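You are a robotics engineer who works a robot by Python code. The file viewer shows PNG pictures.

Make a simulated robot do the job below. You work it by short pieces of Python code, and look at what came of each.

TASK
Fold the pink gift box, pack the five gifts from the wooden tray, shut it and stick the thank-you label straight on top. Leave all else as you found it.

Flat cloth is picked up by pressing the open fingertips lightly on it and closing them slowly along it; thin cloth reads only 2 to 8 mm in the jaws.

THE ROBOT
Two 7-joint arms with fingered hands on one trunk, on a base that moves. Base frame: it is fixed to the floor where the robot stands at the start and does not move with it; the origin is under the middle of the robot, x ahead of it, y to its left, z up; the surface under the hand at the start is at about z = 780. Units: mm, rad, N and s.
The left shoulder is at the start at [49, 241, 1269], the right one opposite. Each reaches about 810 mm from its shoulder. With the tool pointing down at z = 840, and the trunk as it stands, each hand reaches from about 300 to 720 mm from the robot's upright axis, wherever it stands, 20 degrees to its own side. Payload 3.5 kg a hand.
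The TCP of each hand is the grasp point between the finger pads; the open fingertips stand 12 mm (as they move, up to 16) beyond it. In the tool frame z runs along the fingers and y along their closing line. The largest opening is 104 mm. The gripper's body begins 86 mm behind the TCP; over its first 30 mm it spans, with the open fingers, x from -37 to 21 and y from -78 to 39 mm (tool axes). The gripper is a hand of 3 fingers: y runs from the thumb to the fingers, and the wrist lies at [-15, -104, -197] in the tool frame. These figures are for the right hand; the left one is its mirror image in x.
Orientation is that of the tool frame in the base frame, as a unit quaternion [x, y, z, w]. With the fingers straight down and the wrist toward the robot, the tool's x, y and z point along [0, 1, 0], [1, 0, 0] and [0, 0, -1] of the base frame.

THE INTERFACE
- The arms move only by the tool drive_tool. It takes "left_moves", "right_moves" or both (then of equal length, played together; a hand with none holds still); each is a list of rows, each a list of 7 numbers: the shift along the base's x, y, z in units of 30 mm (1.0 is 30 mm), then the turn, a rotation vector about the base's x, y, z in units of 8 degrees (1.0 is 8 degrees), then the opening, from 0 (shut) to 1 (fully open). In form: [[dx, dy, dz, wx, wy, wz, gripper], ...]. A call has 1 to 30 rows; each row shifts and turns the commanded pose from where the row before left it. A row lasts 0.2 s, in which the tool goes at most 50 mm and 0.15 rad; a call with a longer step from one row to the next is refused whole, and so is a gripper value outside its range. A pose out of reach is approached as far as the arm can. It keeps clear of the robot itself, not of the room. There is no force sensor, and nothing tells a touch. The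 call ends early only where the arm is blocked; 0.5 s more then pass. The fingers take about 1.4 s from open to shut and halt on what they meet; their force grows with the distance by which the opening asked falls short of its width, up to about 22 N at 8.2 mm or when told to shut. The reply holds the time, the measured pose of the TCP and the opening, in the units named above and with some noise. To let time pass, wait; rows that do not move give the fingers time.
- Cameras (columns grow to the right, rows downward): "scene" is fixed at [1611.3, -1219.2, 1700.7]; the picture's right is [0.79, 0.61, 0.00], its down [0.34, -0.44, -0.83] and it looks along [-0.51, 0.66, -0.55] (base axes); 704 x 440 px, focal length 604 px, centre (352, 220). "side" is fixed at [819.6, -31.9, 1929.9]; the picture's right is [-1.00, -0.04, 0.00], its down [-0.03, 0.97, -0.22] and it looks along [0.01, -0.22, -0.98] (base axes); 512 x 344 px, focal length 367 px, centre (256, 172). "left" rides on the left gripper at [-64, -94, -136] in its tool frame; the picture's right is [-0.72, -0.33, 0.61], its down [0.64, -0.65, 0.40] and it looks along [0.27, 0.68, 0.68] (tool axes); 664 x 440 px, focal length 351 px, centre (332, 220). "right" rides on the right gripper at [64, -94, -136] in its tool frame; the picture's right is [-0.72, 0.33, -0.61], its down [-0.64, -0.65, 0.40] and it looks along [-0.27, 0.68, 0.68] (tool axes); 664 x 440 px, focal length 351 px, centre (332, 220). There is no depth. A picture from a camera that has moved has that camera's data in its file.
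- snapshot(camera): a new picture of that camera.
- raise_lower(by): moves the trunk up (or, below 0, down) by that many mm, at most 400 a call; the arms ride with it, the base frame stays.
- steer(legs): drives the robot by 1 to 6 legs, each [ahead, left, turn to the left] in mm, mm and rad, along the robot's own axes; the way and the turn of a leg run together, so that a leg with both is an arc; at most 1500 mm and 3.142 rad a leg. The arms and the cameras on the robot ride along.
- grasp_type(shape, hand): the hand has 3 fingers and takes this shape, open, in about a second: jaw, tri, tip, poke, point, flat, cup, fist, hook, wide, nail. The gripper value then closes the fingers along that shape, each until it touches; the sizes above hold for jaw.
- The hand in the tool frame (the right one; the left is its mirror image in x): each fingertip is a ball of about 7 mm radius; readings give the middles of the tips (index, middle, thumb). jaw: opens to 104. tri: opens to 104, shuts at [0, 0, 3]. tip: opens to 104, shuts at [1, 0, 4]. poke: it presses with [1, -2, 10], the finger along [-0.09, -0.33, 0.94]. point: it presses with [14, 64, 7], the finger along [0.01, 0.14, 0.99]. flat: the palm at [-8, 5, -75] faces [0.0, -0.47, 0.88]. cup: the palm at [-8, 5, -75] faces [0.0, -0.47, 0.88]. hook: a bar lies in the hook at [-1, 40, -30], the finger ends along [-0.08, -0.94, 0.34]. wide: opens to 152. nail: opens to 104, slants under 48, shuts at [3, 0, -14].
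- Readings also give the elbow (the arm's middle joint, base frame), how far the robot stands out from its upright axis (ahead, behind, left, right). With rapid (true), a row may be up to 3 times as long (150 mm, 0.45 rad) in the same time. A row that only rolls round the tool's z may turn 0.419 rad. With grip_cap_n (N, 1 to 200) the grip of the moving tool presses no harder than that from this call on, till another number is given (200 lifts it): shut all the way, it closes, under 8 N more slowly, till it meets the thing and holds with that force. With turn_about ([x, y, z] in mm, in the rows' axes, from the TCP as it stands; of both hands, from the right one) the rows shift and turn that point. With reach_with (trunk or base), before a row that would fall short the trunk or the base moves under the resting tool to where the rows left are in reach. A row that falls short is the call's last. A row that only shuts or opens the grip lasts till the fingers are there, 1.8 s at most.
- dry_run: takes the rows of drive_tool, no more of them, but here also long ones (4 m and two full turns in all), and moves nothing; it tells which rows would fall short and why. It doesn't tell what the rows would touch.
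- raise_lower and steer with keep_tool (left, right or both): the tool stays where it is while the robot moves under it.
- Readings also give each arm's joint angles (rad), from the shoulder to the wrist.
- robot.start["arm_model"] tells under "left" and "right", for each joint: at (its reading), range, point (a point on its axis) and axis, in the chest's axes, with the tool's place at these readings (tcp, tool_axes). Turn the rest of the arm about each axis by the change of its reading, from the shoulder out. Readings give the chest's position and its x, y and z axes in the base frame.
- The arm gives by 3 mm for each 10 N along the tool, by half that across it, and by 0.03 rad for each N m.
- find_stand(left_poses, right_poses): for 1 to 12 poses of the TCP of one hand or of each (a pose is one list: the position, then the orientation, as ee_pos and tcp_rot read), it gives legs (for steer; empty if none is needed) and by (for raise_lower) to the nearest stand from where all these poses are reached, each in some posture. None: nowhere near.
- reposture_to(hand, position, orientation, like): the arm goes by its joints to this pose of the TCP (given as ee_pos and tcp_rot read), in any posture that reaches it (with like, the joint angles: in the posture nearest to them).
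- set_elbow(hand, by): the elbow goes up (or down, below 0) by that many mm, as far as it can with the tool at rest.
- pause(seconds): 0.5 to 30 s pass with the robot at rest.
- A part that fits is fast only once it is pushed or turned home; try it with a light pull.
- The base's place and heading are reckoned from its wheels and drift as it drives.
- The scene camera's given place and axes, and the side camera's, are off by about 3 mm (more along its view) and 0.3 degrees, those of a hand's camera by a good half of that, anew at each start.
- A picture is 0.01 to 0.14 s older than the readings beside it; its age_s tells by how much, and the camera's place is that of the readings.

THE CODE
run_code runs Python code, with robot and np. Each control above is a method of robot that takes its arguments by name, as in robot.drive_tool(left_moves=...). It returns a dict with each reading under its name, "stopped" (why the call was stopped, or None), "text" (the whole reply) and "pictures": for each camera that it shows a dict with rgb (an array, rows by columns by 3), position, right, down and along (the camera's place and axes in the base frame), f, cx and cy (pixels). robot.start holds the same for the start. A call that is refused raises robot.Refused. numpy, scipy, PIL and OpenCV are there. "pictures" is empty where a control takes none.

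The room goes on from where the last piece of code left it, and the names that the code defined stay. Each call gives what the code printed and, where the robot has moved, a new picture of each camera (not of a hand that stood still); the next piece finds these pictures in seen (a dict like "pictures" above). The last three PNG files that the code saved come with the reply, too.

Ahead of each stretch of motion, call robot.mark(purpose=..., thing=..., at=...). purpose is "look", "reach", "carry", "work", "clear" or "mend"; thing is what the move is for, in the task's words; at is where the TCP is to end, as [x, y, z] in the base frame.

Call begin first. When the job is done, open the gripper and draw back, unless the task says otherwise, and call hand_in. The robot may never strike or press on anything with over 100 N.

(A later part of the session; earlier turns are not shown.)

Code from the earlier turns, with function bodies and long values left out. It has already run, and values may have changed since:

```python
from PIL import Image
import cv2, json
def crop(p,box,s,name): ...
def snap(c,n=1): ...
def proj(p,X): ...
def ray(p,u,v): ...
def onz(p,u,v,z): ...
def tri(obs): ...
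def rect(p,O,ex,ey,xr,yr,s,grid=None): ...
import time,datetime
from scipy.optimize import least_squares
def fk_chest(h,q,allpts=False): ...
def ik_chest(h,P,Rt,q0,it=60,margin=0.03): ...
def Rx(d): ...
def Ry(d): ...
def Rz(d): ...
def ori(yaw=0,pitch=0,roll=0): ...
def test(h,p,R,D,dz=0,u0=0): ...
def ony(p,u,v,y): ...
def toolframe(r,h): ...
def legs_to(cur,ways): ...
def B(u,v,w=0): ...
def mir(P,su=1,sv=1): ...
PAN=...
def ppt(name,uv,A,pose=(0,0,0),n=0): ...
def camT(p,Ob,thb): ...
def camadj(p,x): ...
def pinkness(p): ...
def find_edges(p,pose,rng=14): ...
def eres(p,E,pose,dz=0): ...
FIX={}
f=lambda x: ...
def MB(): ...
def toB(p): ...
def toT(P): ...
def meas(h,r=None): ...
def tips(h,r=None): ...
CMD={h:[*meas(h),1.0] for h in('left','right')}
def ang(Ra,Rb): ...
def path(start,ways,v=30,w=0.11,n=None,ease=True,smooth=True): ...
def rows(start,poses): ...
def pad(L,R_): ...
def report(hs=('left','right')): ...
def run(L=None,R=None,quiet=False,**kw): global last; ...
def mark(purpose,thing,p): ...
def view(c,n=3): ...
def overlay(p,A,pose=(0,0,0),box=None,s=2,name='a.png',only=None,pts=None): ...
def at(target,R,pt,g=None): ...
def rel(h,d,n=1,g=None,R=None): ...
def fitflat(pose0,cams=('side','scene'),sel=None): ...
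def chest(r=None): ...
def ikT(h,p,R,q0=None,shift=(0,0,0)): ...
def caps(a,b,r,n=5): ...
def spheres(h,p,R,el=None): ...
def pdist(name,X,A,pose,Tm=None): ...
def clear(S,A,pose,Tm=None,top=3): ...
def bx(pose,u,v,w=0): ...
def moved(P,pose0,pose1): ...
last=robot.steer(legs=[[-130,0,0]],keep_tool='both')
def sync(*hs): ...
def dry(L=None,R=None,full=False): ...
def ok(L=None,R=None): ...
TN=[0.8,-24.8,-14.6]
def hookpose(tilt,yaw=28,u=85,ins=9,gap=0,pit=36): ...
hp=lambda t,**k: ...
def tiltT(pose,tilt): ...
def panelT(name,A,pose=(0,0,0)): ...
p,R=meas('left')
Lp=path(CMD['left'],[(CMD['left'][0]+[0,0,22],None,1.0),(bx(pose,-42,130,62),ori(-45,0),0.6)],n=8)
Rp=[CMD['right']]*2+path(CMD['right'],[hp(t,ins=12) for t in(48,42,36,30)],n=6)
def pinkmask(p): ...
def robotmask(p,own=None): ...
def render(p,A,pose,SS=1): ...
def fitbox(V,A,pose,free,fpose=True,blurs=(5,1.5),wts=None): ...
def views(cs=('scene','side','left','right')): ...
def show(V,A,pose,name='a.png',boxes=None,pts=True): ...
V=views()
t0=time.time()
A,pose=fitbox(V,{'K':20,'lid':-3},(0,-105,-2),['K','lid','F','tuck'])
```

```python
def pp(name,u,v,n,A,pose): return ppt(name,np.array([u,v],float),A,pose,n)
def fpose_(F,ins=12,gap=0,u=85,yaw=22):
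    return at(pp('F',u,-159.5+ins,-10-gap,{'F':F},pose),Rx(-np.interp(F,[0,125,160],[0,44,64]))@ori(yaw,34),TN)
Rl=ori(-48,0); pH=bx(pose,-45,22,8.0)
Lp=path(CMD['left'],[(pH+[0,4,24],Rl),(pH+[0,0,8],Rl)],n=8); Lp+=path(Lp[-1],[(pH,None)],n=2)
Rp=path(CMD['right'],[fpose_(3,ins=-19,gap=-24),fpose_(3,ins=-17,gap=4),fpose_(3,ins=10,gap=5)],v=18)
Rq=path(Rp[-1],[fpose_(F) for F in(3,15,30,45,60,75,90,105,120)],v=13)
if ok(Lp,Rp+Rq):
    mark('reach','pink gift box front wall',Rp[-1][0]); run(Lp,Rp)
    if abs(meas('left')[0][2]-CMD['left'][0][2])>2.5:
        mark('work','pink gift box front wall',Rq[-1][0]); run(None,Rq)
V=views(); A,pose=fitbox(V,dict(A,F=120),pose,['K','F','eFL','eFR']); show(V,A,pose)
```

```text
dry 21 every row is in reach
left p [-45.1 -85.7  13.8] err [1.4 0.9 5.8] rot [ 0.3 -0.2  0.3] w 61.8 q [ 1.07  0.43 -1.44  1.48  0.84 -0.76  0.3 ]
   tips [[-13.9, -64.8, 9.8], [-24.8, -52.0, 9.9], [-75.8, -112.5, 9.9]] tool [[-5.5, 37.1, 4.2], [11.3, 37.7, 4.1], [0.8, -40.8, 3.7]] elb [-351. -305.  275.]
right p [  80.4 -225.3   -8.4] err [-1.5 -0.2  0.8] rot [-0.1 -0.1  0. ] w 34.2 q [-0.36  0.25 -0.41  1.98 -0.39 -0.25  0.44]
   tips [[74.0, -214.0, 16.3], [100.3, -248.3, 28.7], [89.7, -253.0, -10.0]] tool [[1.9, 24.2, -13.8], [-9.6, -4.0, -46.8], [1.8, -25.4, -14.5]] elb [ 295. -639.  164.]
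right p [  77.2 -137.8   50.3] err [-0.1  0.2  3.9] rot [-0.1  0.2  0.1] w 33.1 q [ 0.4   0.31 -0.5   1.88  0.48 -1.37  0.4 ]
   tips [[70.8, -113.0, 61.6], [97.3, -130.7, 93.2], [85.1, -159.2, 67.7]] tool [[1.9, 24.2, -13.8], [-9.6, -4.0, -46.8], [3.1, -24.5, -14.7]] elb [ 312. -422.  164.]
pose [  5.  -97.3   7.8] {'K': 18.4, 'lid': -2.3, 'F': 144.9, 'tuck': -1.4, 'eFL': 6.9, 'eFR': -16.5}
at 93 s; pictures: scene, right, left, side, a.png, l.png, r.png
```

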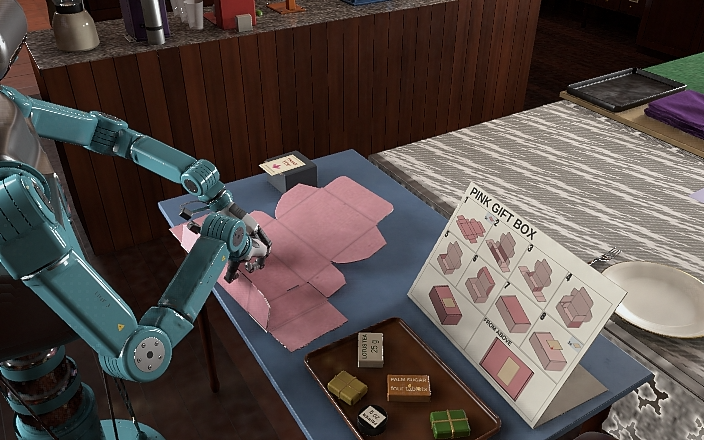

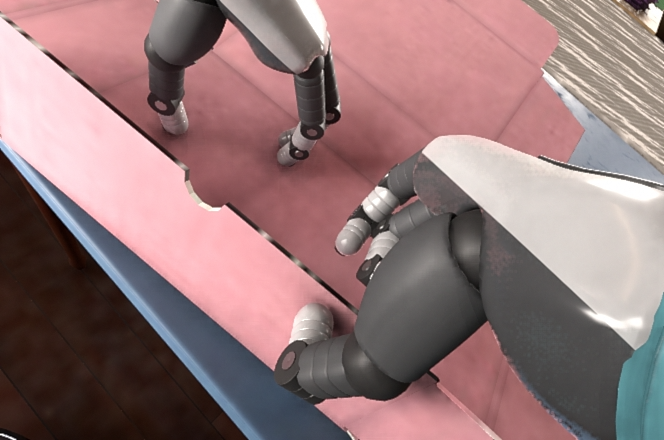

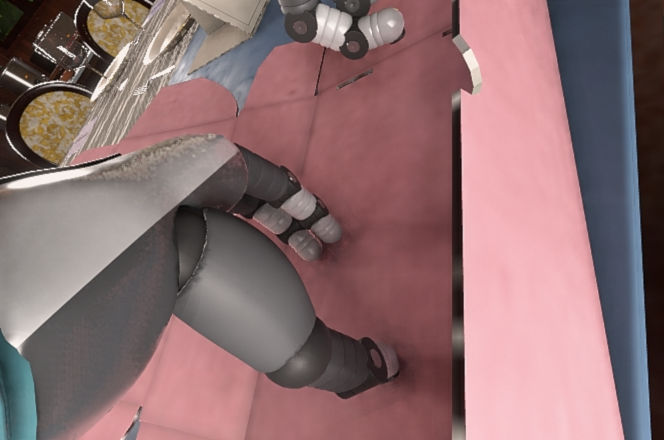

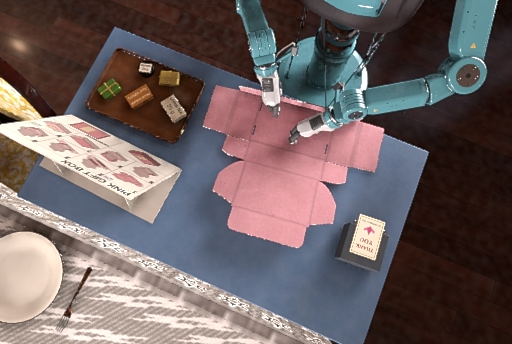

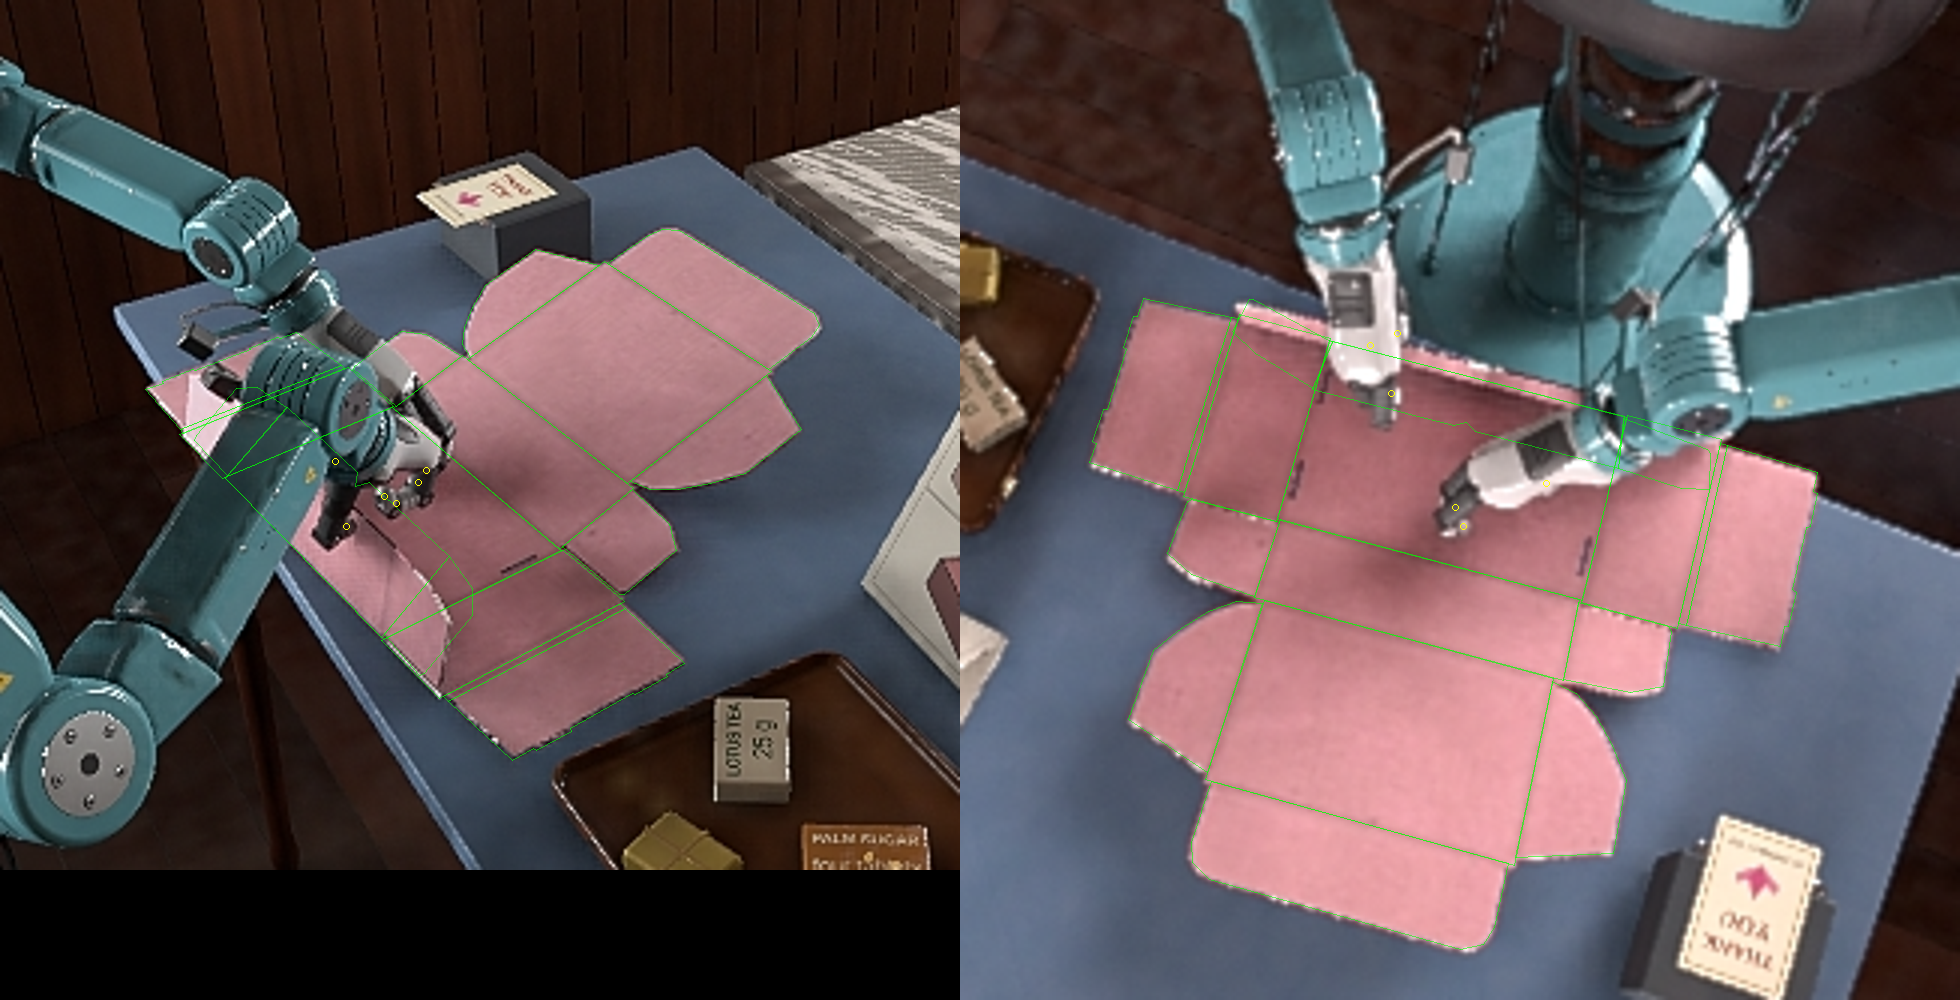

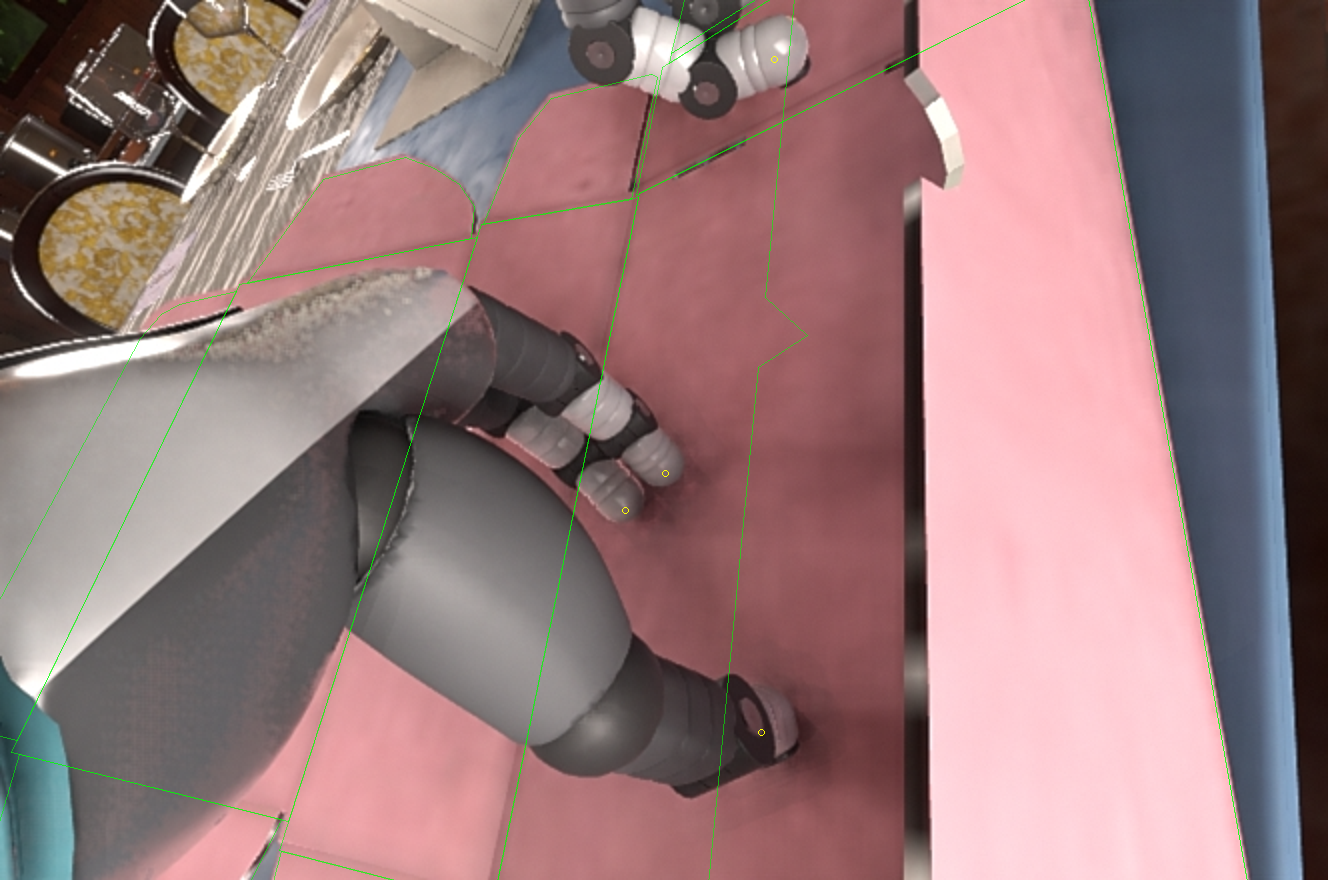

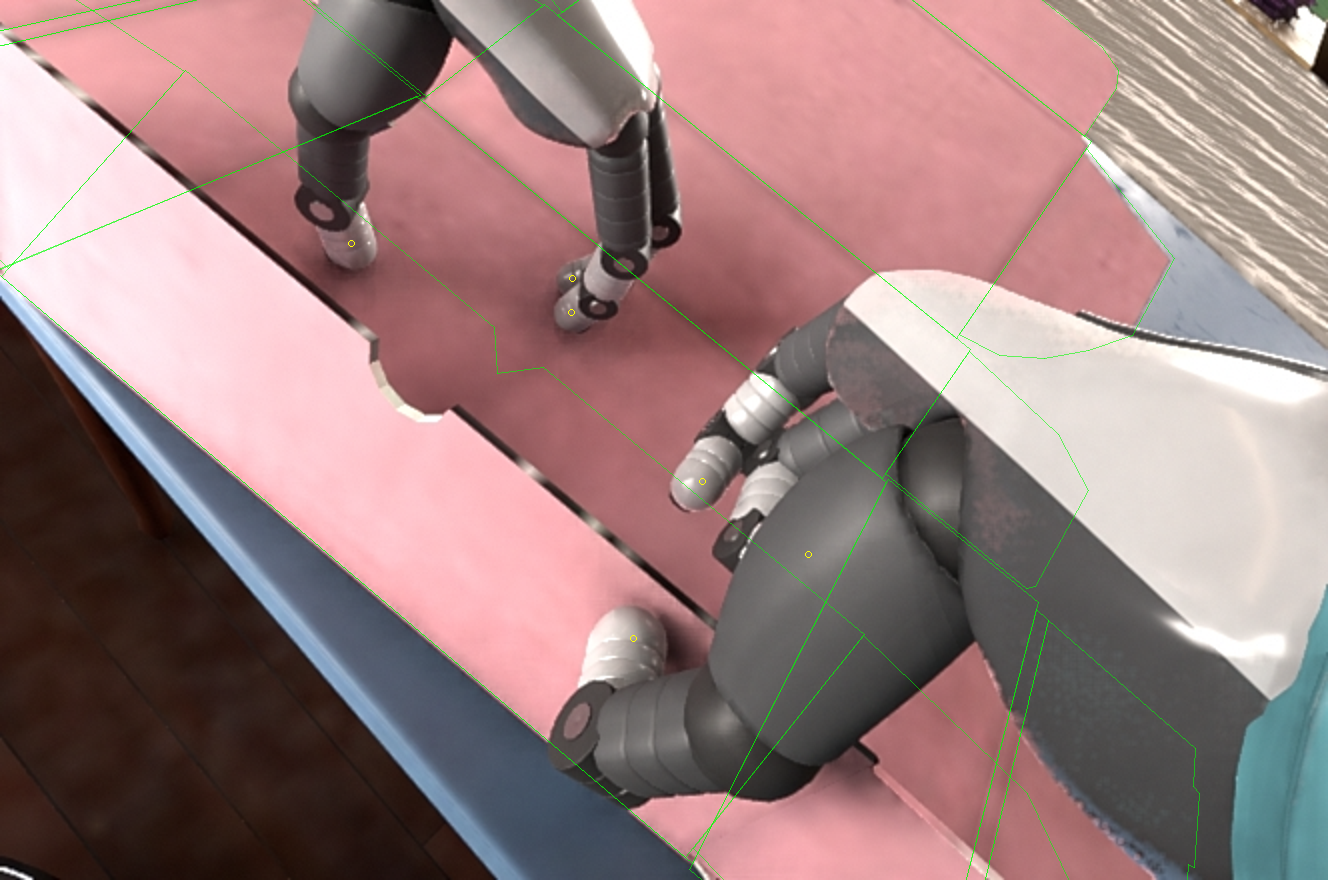

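```python
def fitpts(V,obs,A,pose,free,fpose=False,sp=2.0):
    "obs: (cam,panel,(u,v)|((u,v),(u,v)) edge,(px,py))"
    def un(x):
        A2=dict(A); A2.update(zip(free,x[:len(free)])); return A2,(x[len(free):] if fpose else pose)
    def res(x):
        A2,ps=un(x); r=[]
        for c,n,g,q in obs:
            p=V[c]; g=np.array(g,float); X=ppt(n,g,A2,ps); k=np.mean(np.atleast_2d(X-p['position'])@p['along'])/p['f']; P=proj(p,X)
            if g.ndim==1: r+=list((P-q)*k)
            else: d=P[1]-P[0]; d/=np.linalg.norm(d); e=np.array(q)-P[0]; r.append((d[0]*e[1]-d[1]*e[0])*k)
        if fpose: r+=list((ps-np.array(pose[:3]))/np.array([sp,sp,sp/2.5])*0.7)
        return np.array(r+list((x[:len(free)]-[A.get(f,0) for f in free])*0.005))
    s=least_squares(res,np.array([A.get(f,0) for f in free]+(list(pose[:3]) if fpose else[]),float)+1e-3)
    A2,ps=un(s.x); print('pose',np.round(ps,1),{k:round(float(v),1) for k,v in A2.items()},'res',s.fun.round(1)); return A2,np.array(ps)
A.update(F=105,eFL=0,eFR=0)
FT=((-125,-159.5),(125,-159.5))
A,pose=fitpts(V,[('right','F',(-11,-159.5),(186,168.5)),('right','F',(11,-159.5),(227.5,203.5)),('right','F',FT,(300,262)),('left','F',FT,(457,300)),('left','F',(11,-159.5),(456,37))],A,pose,['F'])
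print(ppt('F',np.array([85,-147.5]),A,pose,-10),tips('right')[2])
```

```text
pose [  5.  -97.3   7.8] {'K': 18.4, 'lid': -2.3, 'F': 104.5, 'tuck': -1.4, 'eFL': 0.0, 'eFR': 0.0} res [ 0.3  0.3 -0.3 -0.4 -0.5 -1.   0.3  2.5 -0. ]
[  99.35 -159.76   67.41] [  85.06 -159.19   67.75]
at 93 s; pictures: none, as the robot has not moved
```

```python
run(rel('left',[0,0,-3],1),None,quiet=True)
Rq=path(CMD['right'],[fpose_(F,u=71,yaw=22,gap=-1) for F in(112,120,127)],v=9)
Rq+=[Rq[-1]]
mark('work','pink gift box front wall',Rq[-1][0]); run(None,Rq)
V1=views(('left','right'))
Rq=path(CMD['right'],[fpose_(F,u=71,yaw=22) for F in(115,100,85,72)],v=16)
mark('clear','pink gift box front wall',Rq[-1][0]); run(None,Rq)
V=views(); A,pose=fitbox({c:V[c] for c in('scene','side')},dict(A,F=90),pose,['K','F']); show(V,A,pose)
overlay(V1['right'],dict(A,F=125),pose,s=2,name='l.png')
```

```text
right p [  71.  -117.6   44.5] err [-1.  -1.7  3.2] rot [-0.1  0.1  0.2] w 34.1 q [ 0.49  0.27 -0.5   1.74  0.52 -1.38  0.37]
   tips [[64.5, -92.4, 54.5], [91.0, -108.3, 87.1], [80.2, -137.4, 62.7]] tool [[1.9, 24.2, -13.8], [-9.6, -4.0, -46.8], [1.6, -24.2, -14.8]] elb [ 295. -396.  170.]
right p [  79.6 -171.9   51.7] err [-0.9  1.   1. ] rot [-0.3 -0.1  0. ] w 34.2 q [ 0.13  0.39 -0.52  2.13  0.2  -1.1   0.43]
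   tips [[73.1, -151.5, 69.6], [99.5, -177.5, 95.0], [89.4, -196.9, 61.8]] tool [[1.9, 24.2, -13.8], [-9.6, -4.0, -46.8], [1.0, -24.7, -14.6]] elb [ 333. -499.  155.]
pose [  4.6 -94.5   8.1] {'K': 18.4, 'lid': -2.3, 'F': 69.1, 'tuck': -1.4, 'eFL': 0.0, 'eFR': 0.0}
at 98 s; pictures: scene, right, side, a.png, r.png, l.png
```

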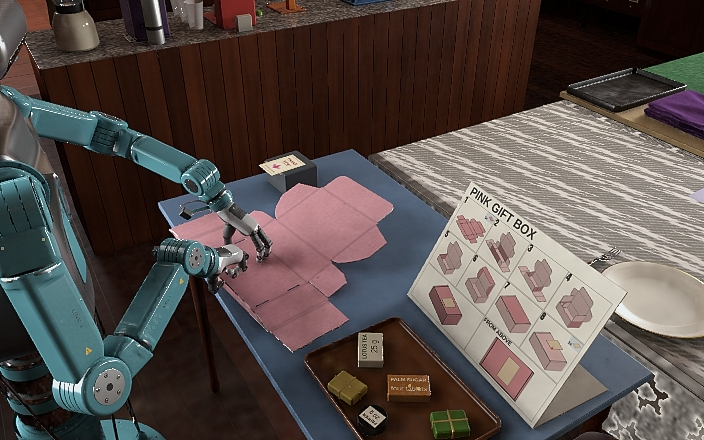

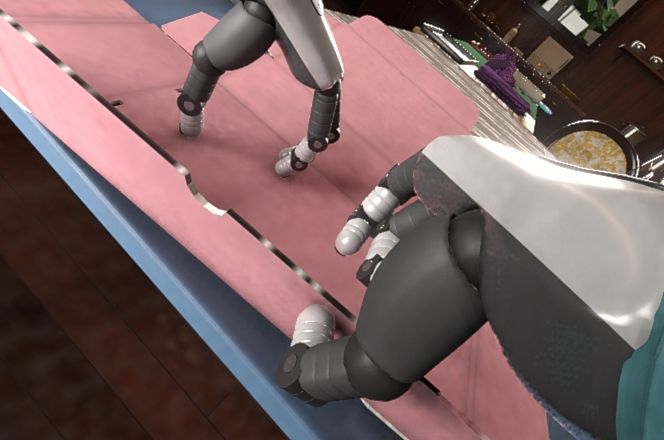

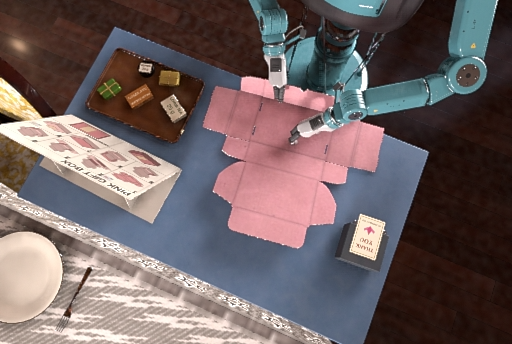

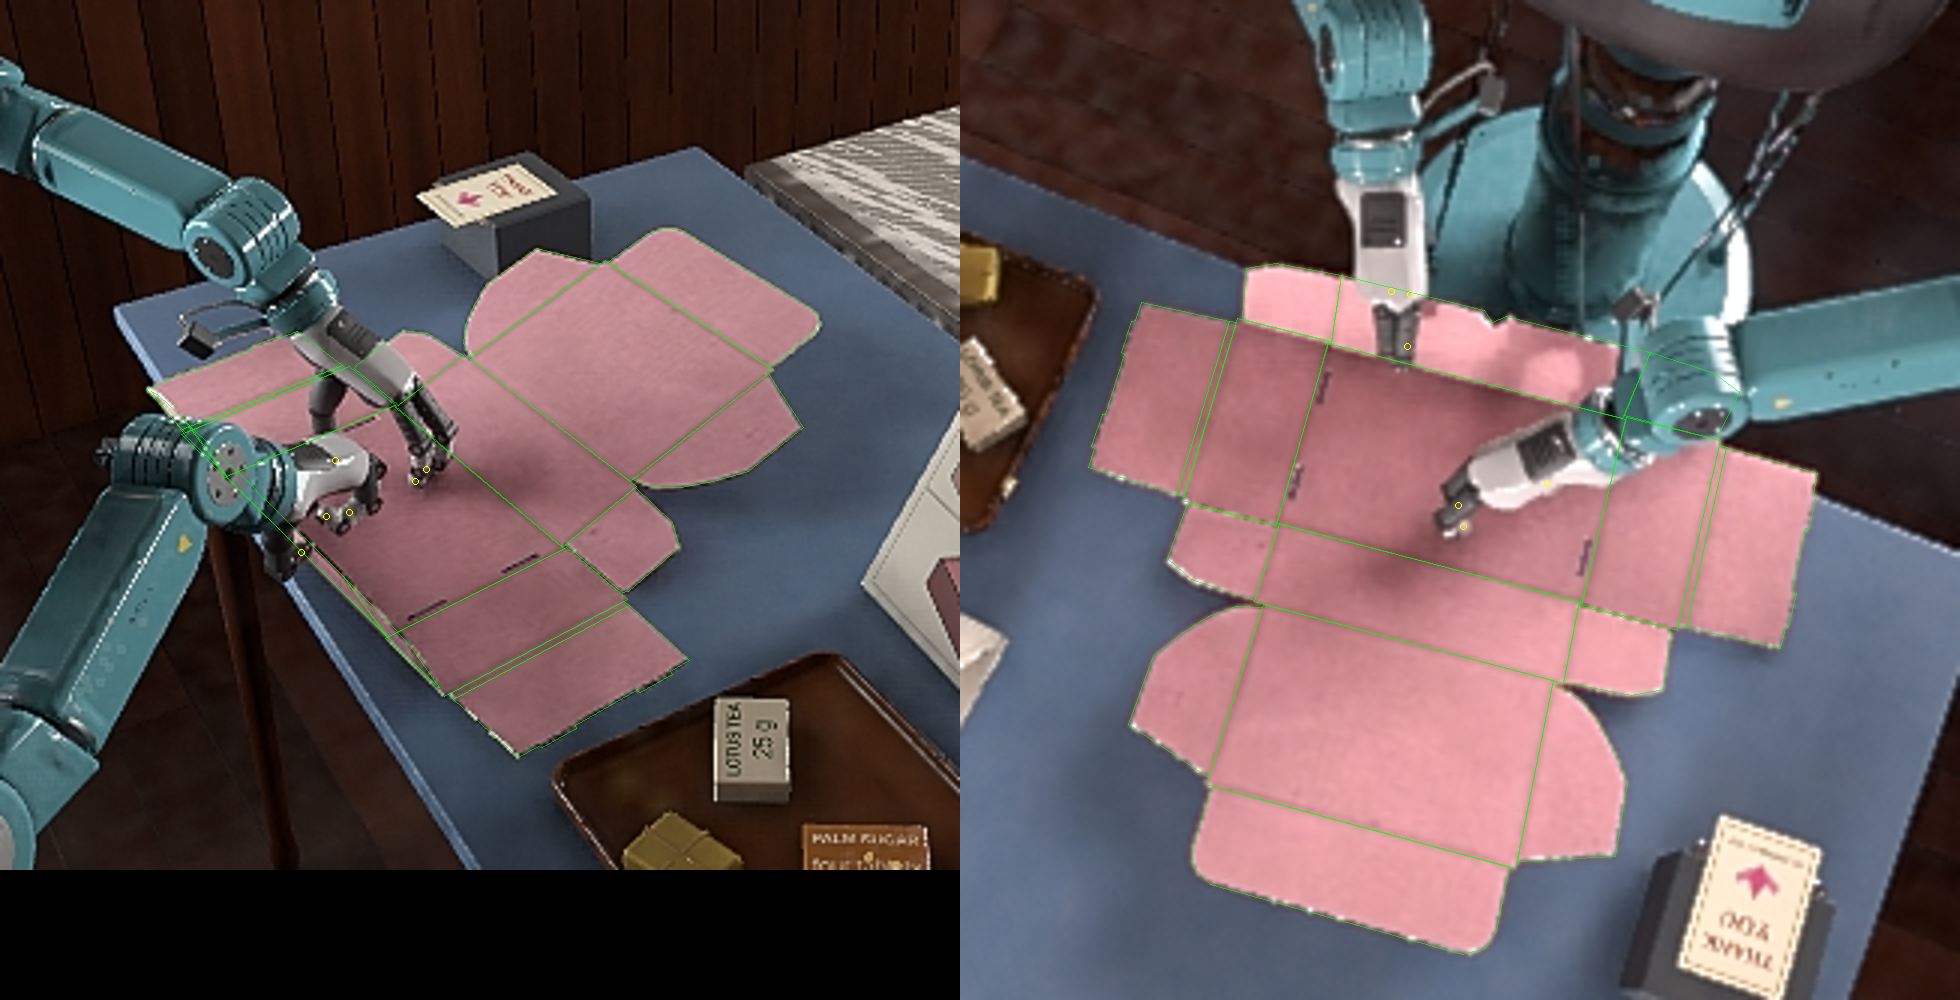

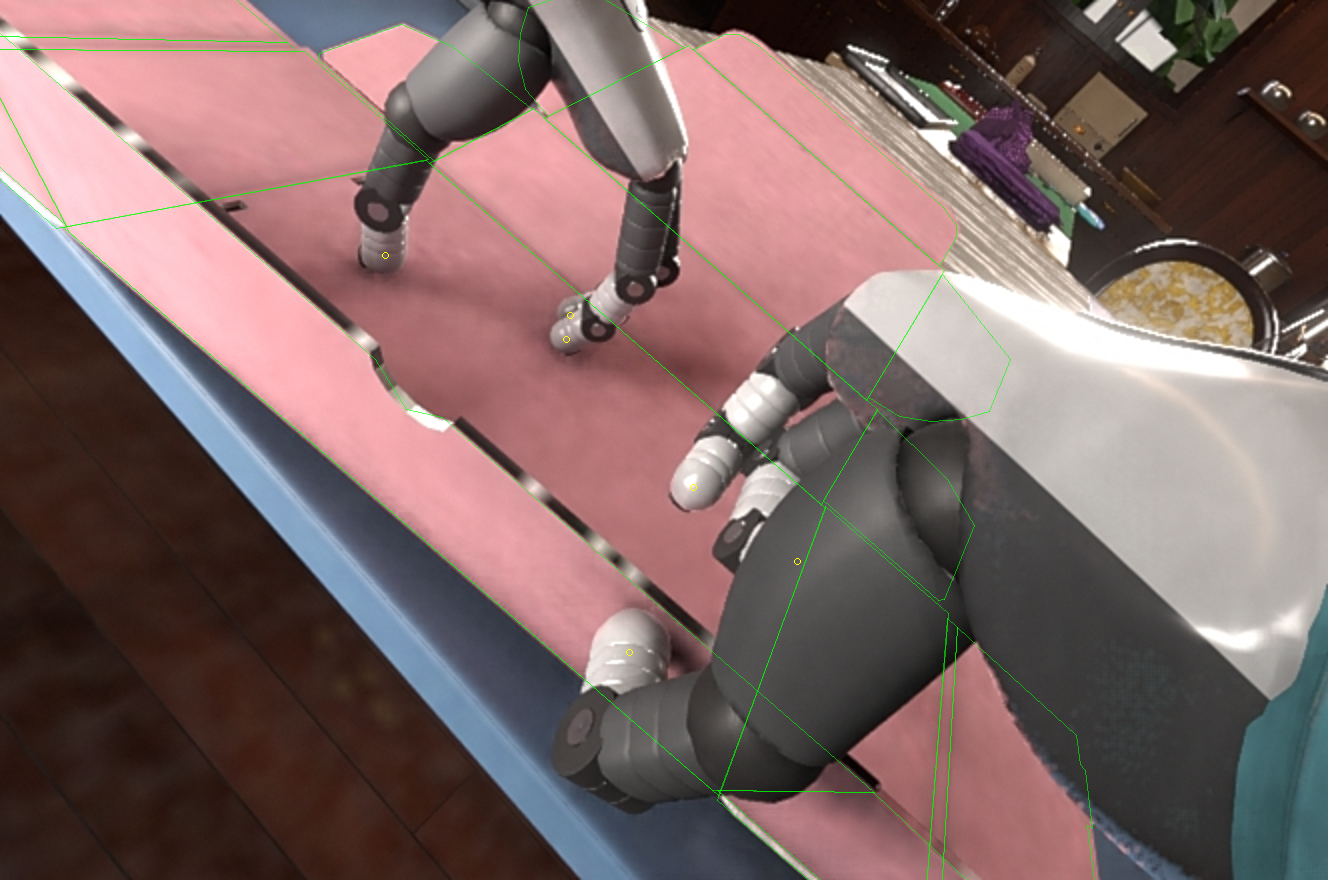

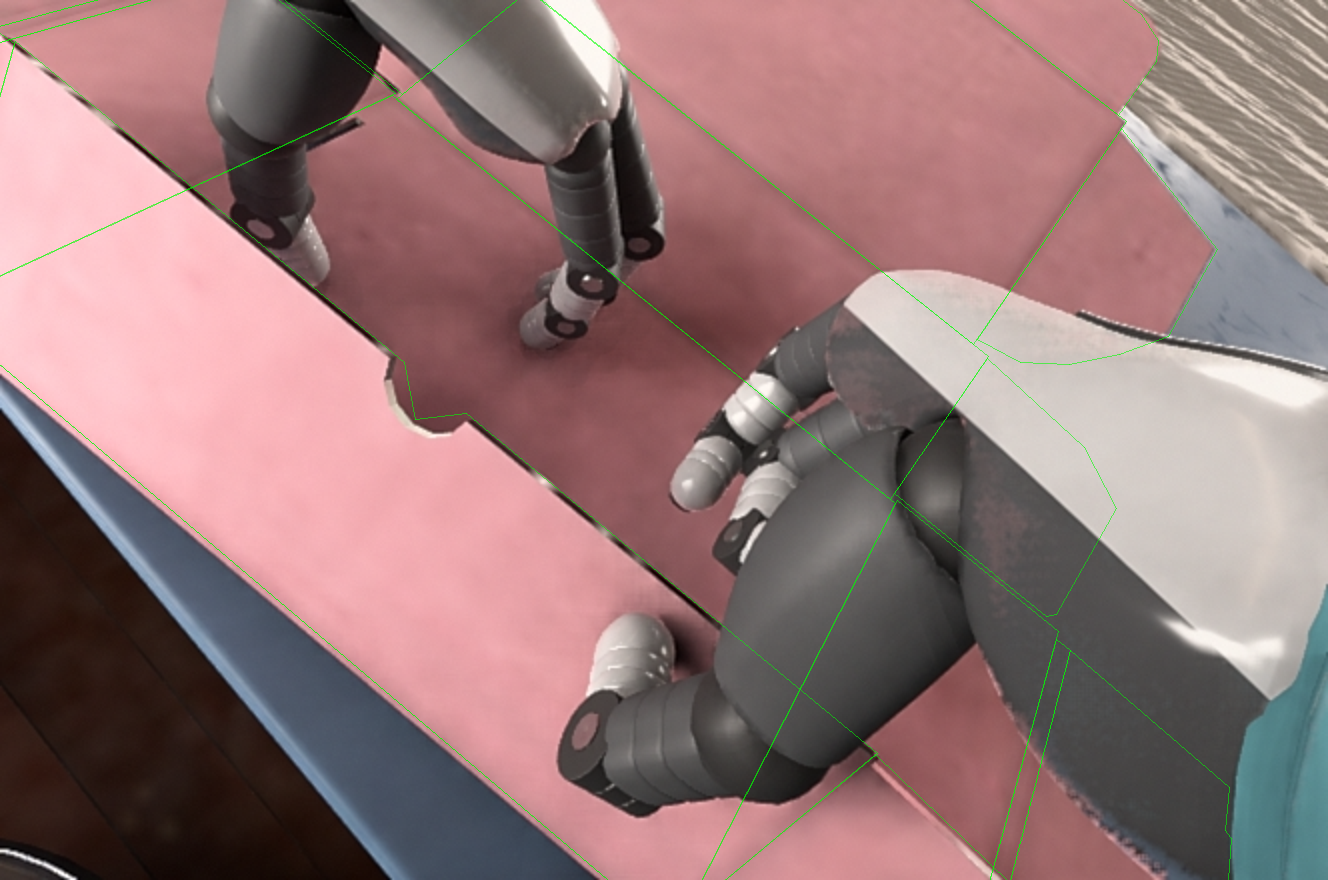

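```python
def fp2(F,ins=14,gap=0,u=66,yaw=24):
    return at(pp('F',u,-159.5+ins,-9.7-gap,{'F':F},pose),Rz(pose[2])@Rx(-np.interp(F,[0,69,110,150,180],[0,24,38,38,34]))@ori(yaw-pose[2],34),TN)
Rl=ori(-58,0); pH=bx(pose,-42,42,6.0)
Lp=path(CMD['left'],[(CMD['left'][0]+[0,2,16],None),(pH+[0,0,15],Rl,0.5)],n=5); Lp+=path(Lp[-1],[(pH,None)],n=2)
Rq=path(CMD['right'],[fp2(F) for F in(85,100,115,130,145,158,168,174)],v=13)
for F in(130,150,174):
    print(F,[round(pdist('F',t,{'F':F},pose)) for t in pH+np.array([[-5,32,4],[11,33,4],[0,-33,3],[-5,-33,-30],[-10,-35,-60]])@Rl.T])
if ok(Lp,Rq):
    mark('reach','pink gift box',pH); run(Lp)
    mark('work','pink gift box front wall',Rq[-1][0]); run(None,Rq)
V=views(('left','right','scene')); show(V,dict(A,F=174),pose)
```

```text
130 [101, 113, 83, 61, 50]
150 [75, 88, 56, 38, 42]
174 [55, 70, 33, 39, 61]
dry 11 every row is in reach
left p [-38.9 -56.7  14.1] err [4.  2.2 8.1] rot [ 0.2 -0.4  0.2] w 50.5 q [ 1.14  0.35 -1.45  1.24  1.22 -0.69 -0.18]
   tips [[-8.1, -45.2, 10.1], [-17.7, -29.9, 11.5], [-66.4, -73.4, 12.0]] tool [[-6.7, 32.1, 4.3], [11.4, 32.2, 2.9], [0.5, -32.2, 1.8]] elb [-328. -283.  285.]
right p [ 60.2 -82.6  24.2] err [-2.1 -1.4 21.3] rot [0.  0.1 0.3] w 34.2 q [ 0.5   0.24 -0.56  1.62  0.4  -1.16  0.27]
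   tips [[51.6, -60.1, 38.3], [77.4, -80.4, 68.9], [69.4, -104.4, 42.6]] tool [[1.9, 24.2, -13.8], [-9.6, -4.0, -46.8], [2.3, -23.6, -18.4]] elb [ 286. -396.  171.]
at 102 s; pictures: scene, right, left, side, a.png, l.png, r.png
```

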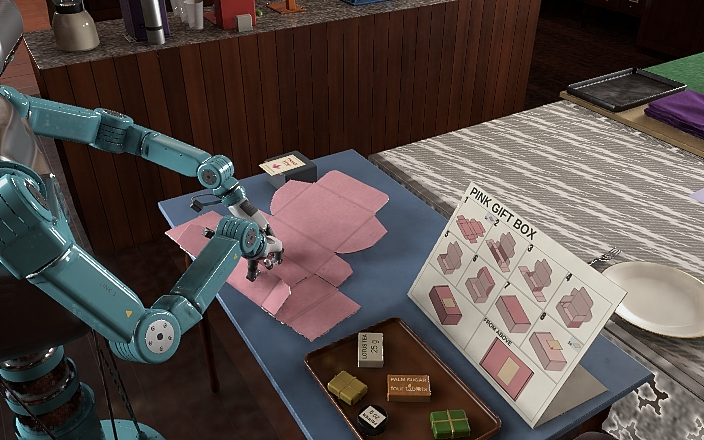

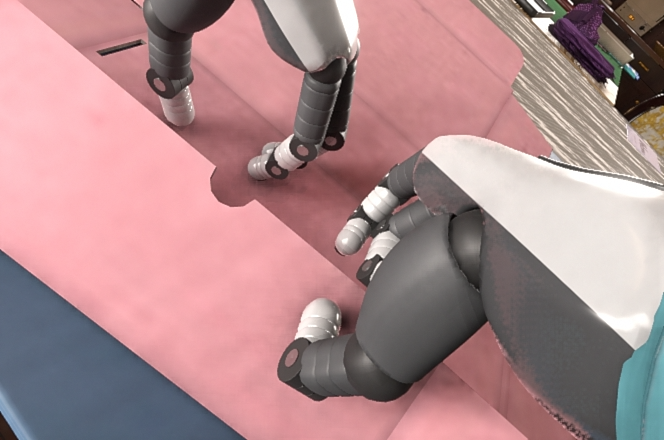

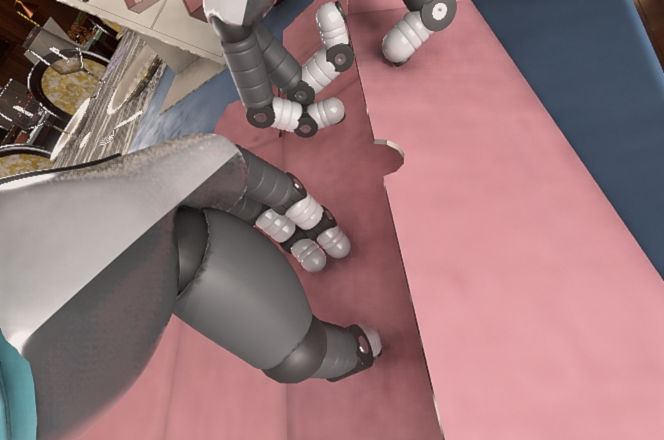

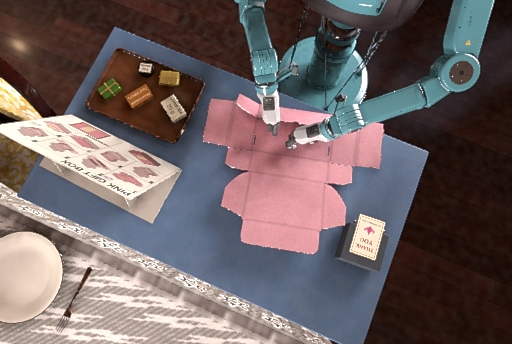

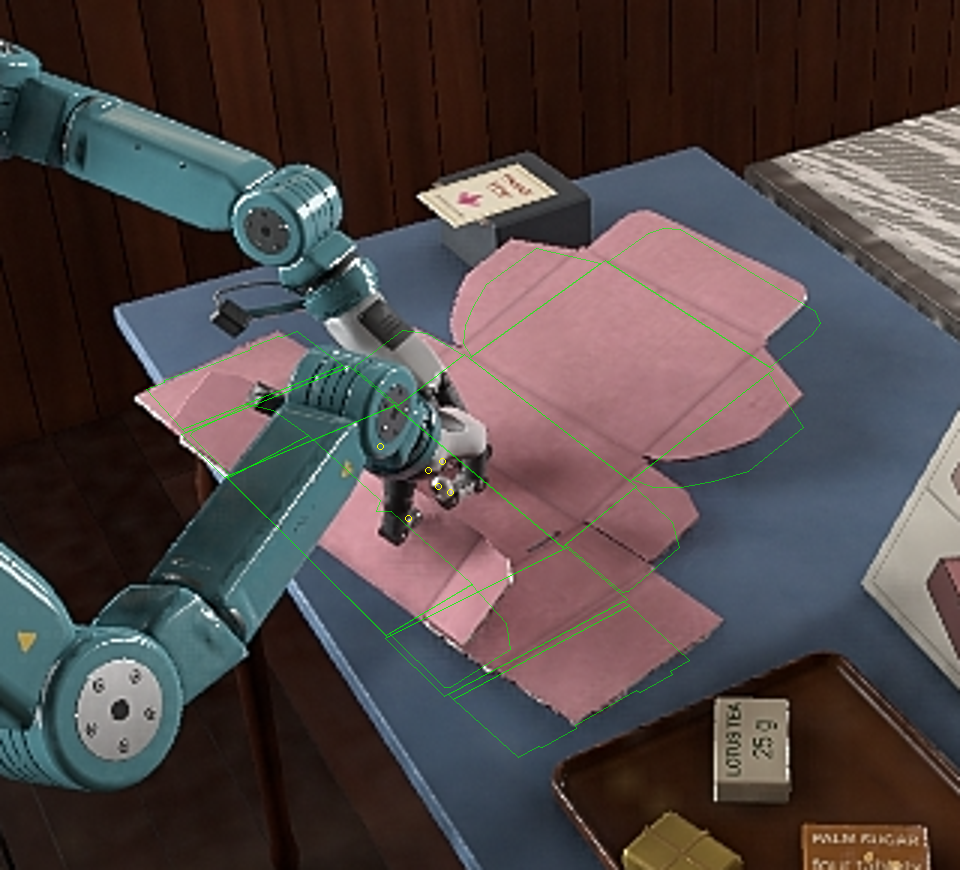

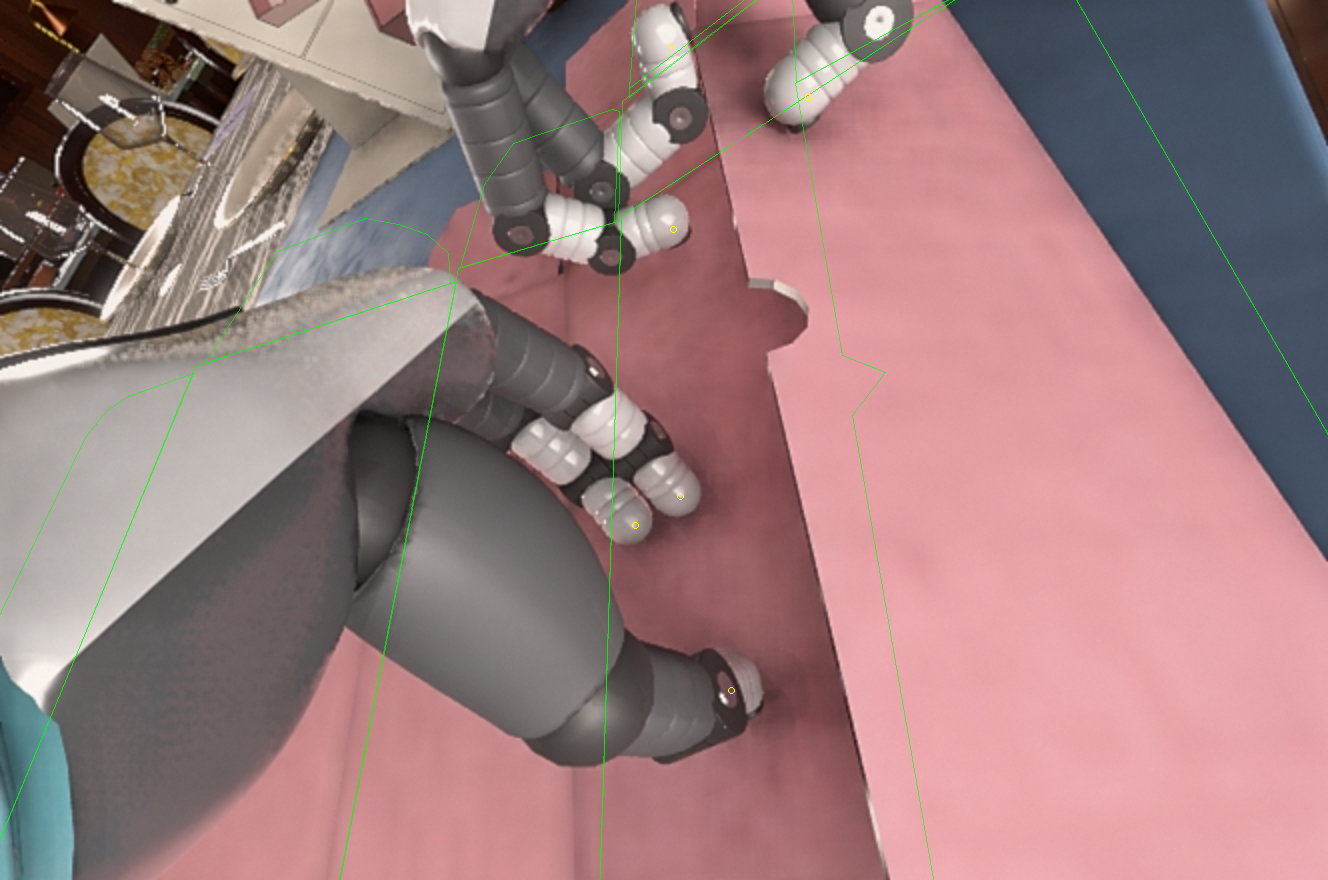

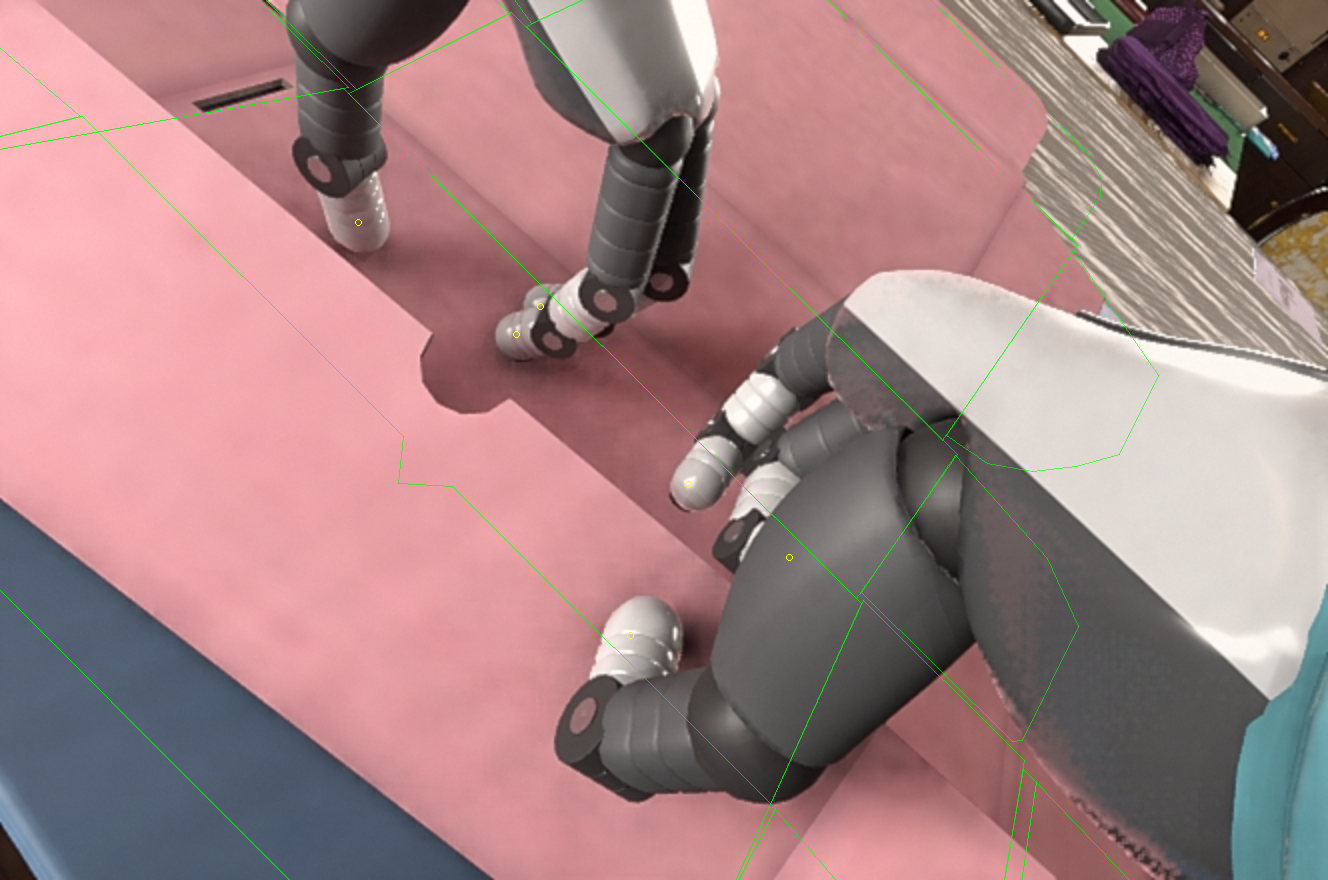

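```python
V0=dict(V); V0['side']=view('side',1); last0=last
mark('clear','pink gift box front wall',CMD['right'][0]+[0,0,30])
run(None,rel('right',[0,-3,27],3))
V=views()
A2,pose=fitbox({c:V[c] for c in('scene','side')},dict(A,F=140),(8,-80,14),['K'])
A,pose=fitpts(V0,[('right','F',(-11,-159.5),(216,165.5)),('right','F',(11,-159.5),(256,199)),('left','F',(11,-159.5),(374,141)),('left','F',(-11,-159.5),(384,178)),('left','F',FT,(420,330))],A2,pose,['F'])
show(V,A,pose)
```

```text
right p [ 60.5 -82.9  34.4] err [-1.7  1.3  4.5] rot [-0.4 -0.1  0.1] w 33.7 q [ 0.5   0.24 -0.56  1.67  0.4  -1.2   0.29]
   tips [[52.0, -60.2, 48.3], [77.6, -80.4, 79.1], [72.0, -108.1, 46.8]] tool [[1.9, 24.2, -13.8], [-9.6, -4.0, -46.8], [0.4, -27.7, -12.4]] elb [ 287. -393.  170.]
pose [ -3.  -79.   14.3] {'K': 17.8, 'lid': -2.3, 'F': 140.0, 'tuck': -1.4, 'eFL': 0.0, 'eFR': 0.0}
pose [ -3.  -79.   14.3] {'K': 17.8, 'lid': -2.3, 'F': 143.8, 'tuck': -1.4, 'eFL': 0.0, 'eFR': 0.0} res [-0.7 -0.2 -1.1 -0.5  1.3  0.4  0.7  0.6 -0.7  0. ]
at 103 s; pictures: scene, right, left, side, a.png, l.png, r.png
```

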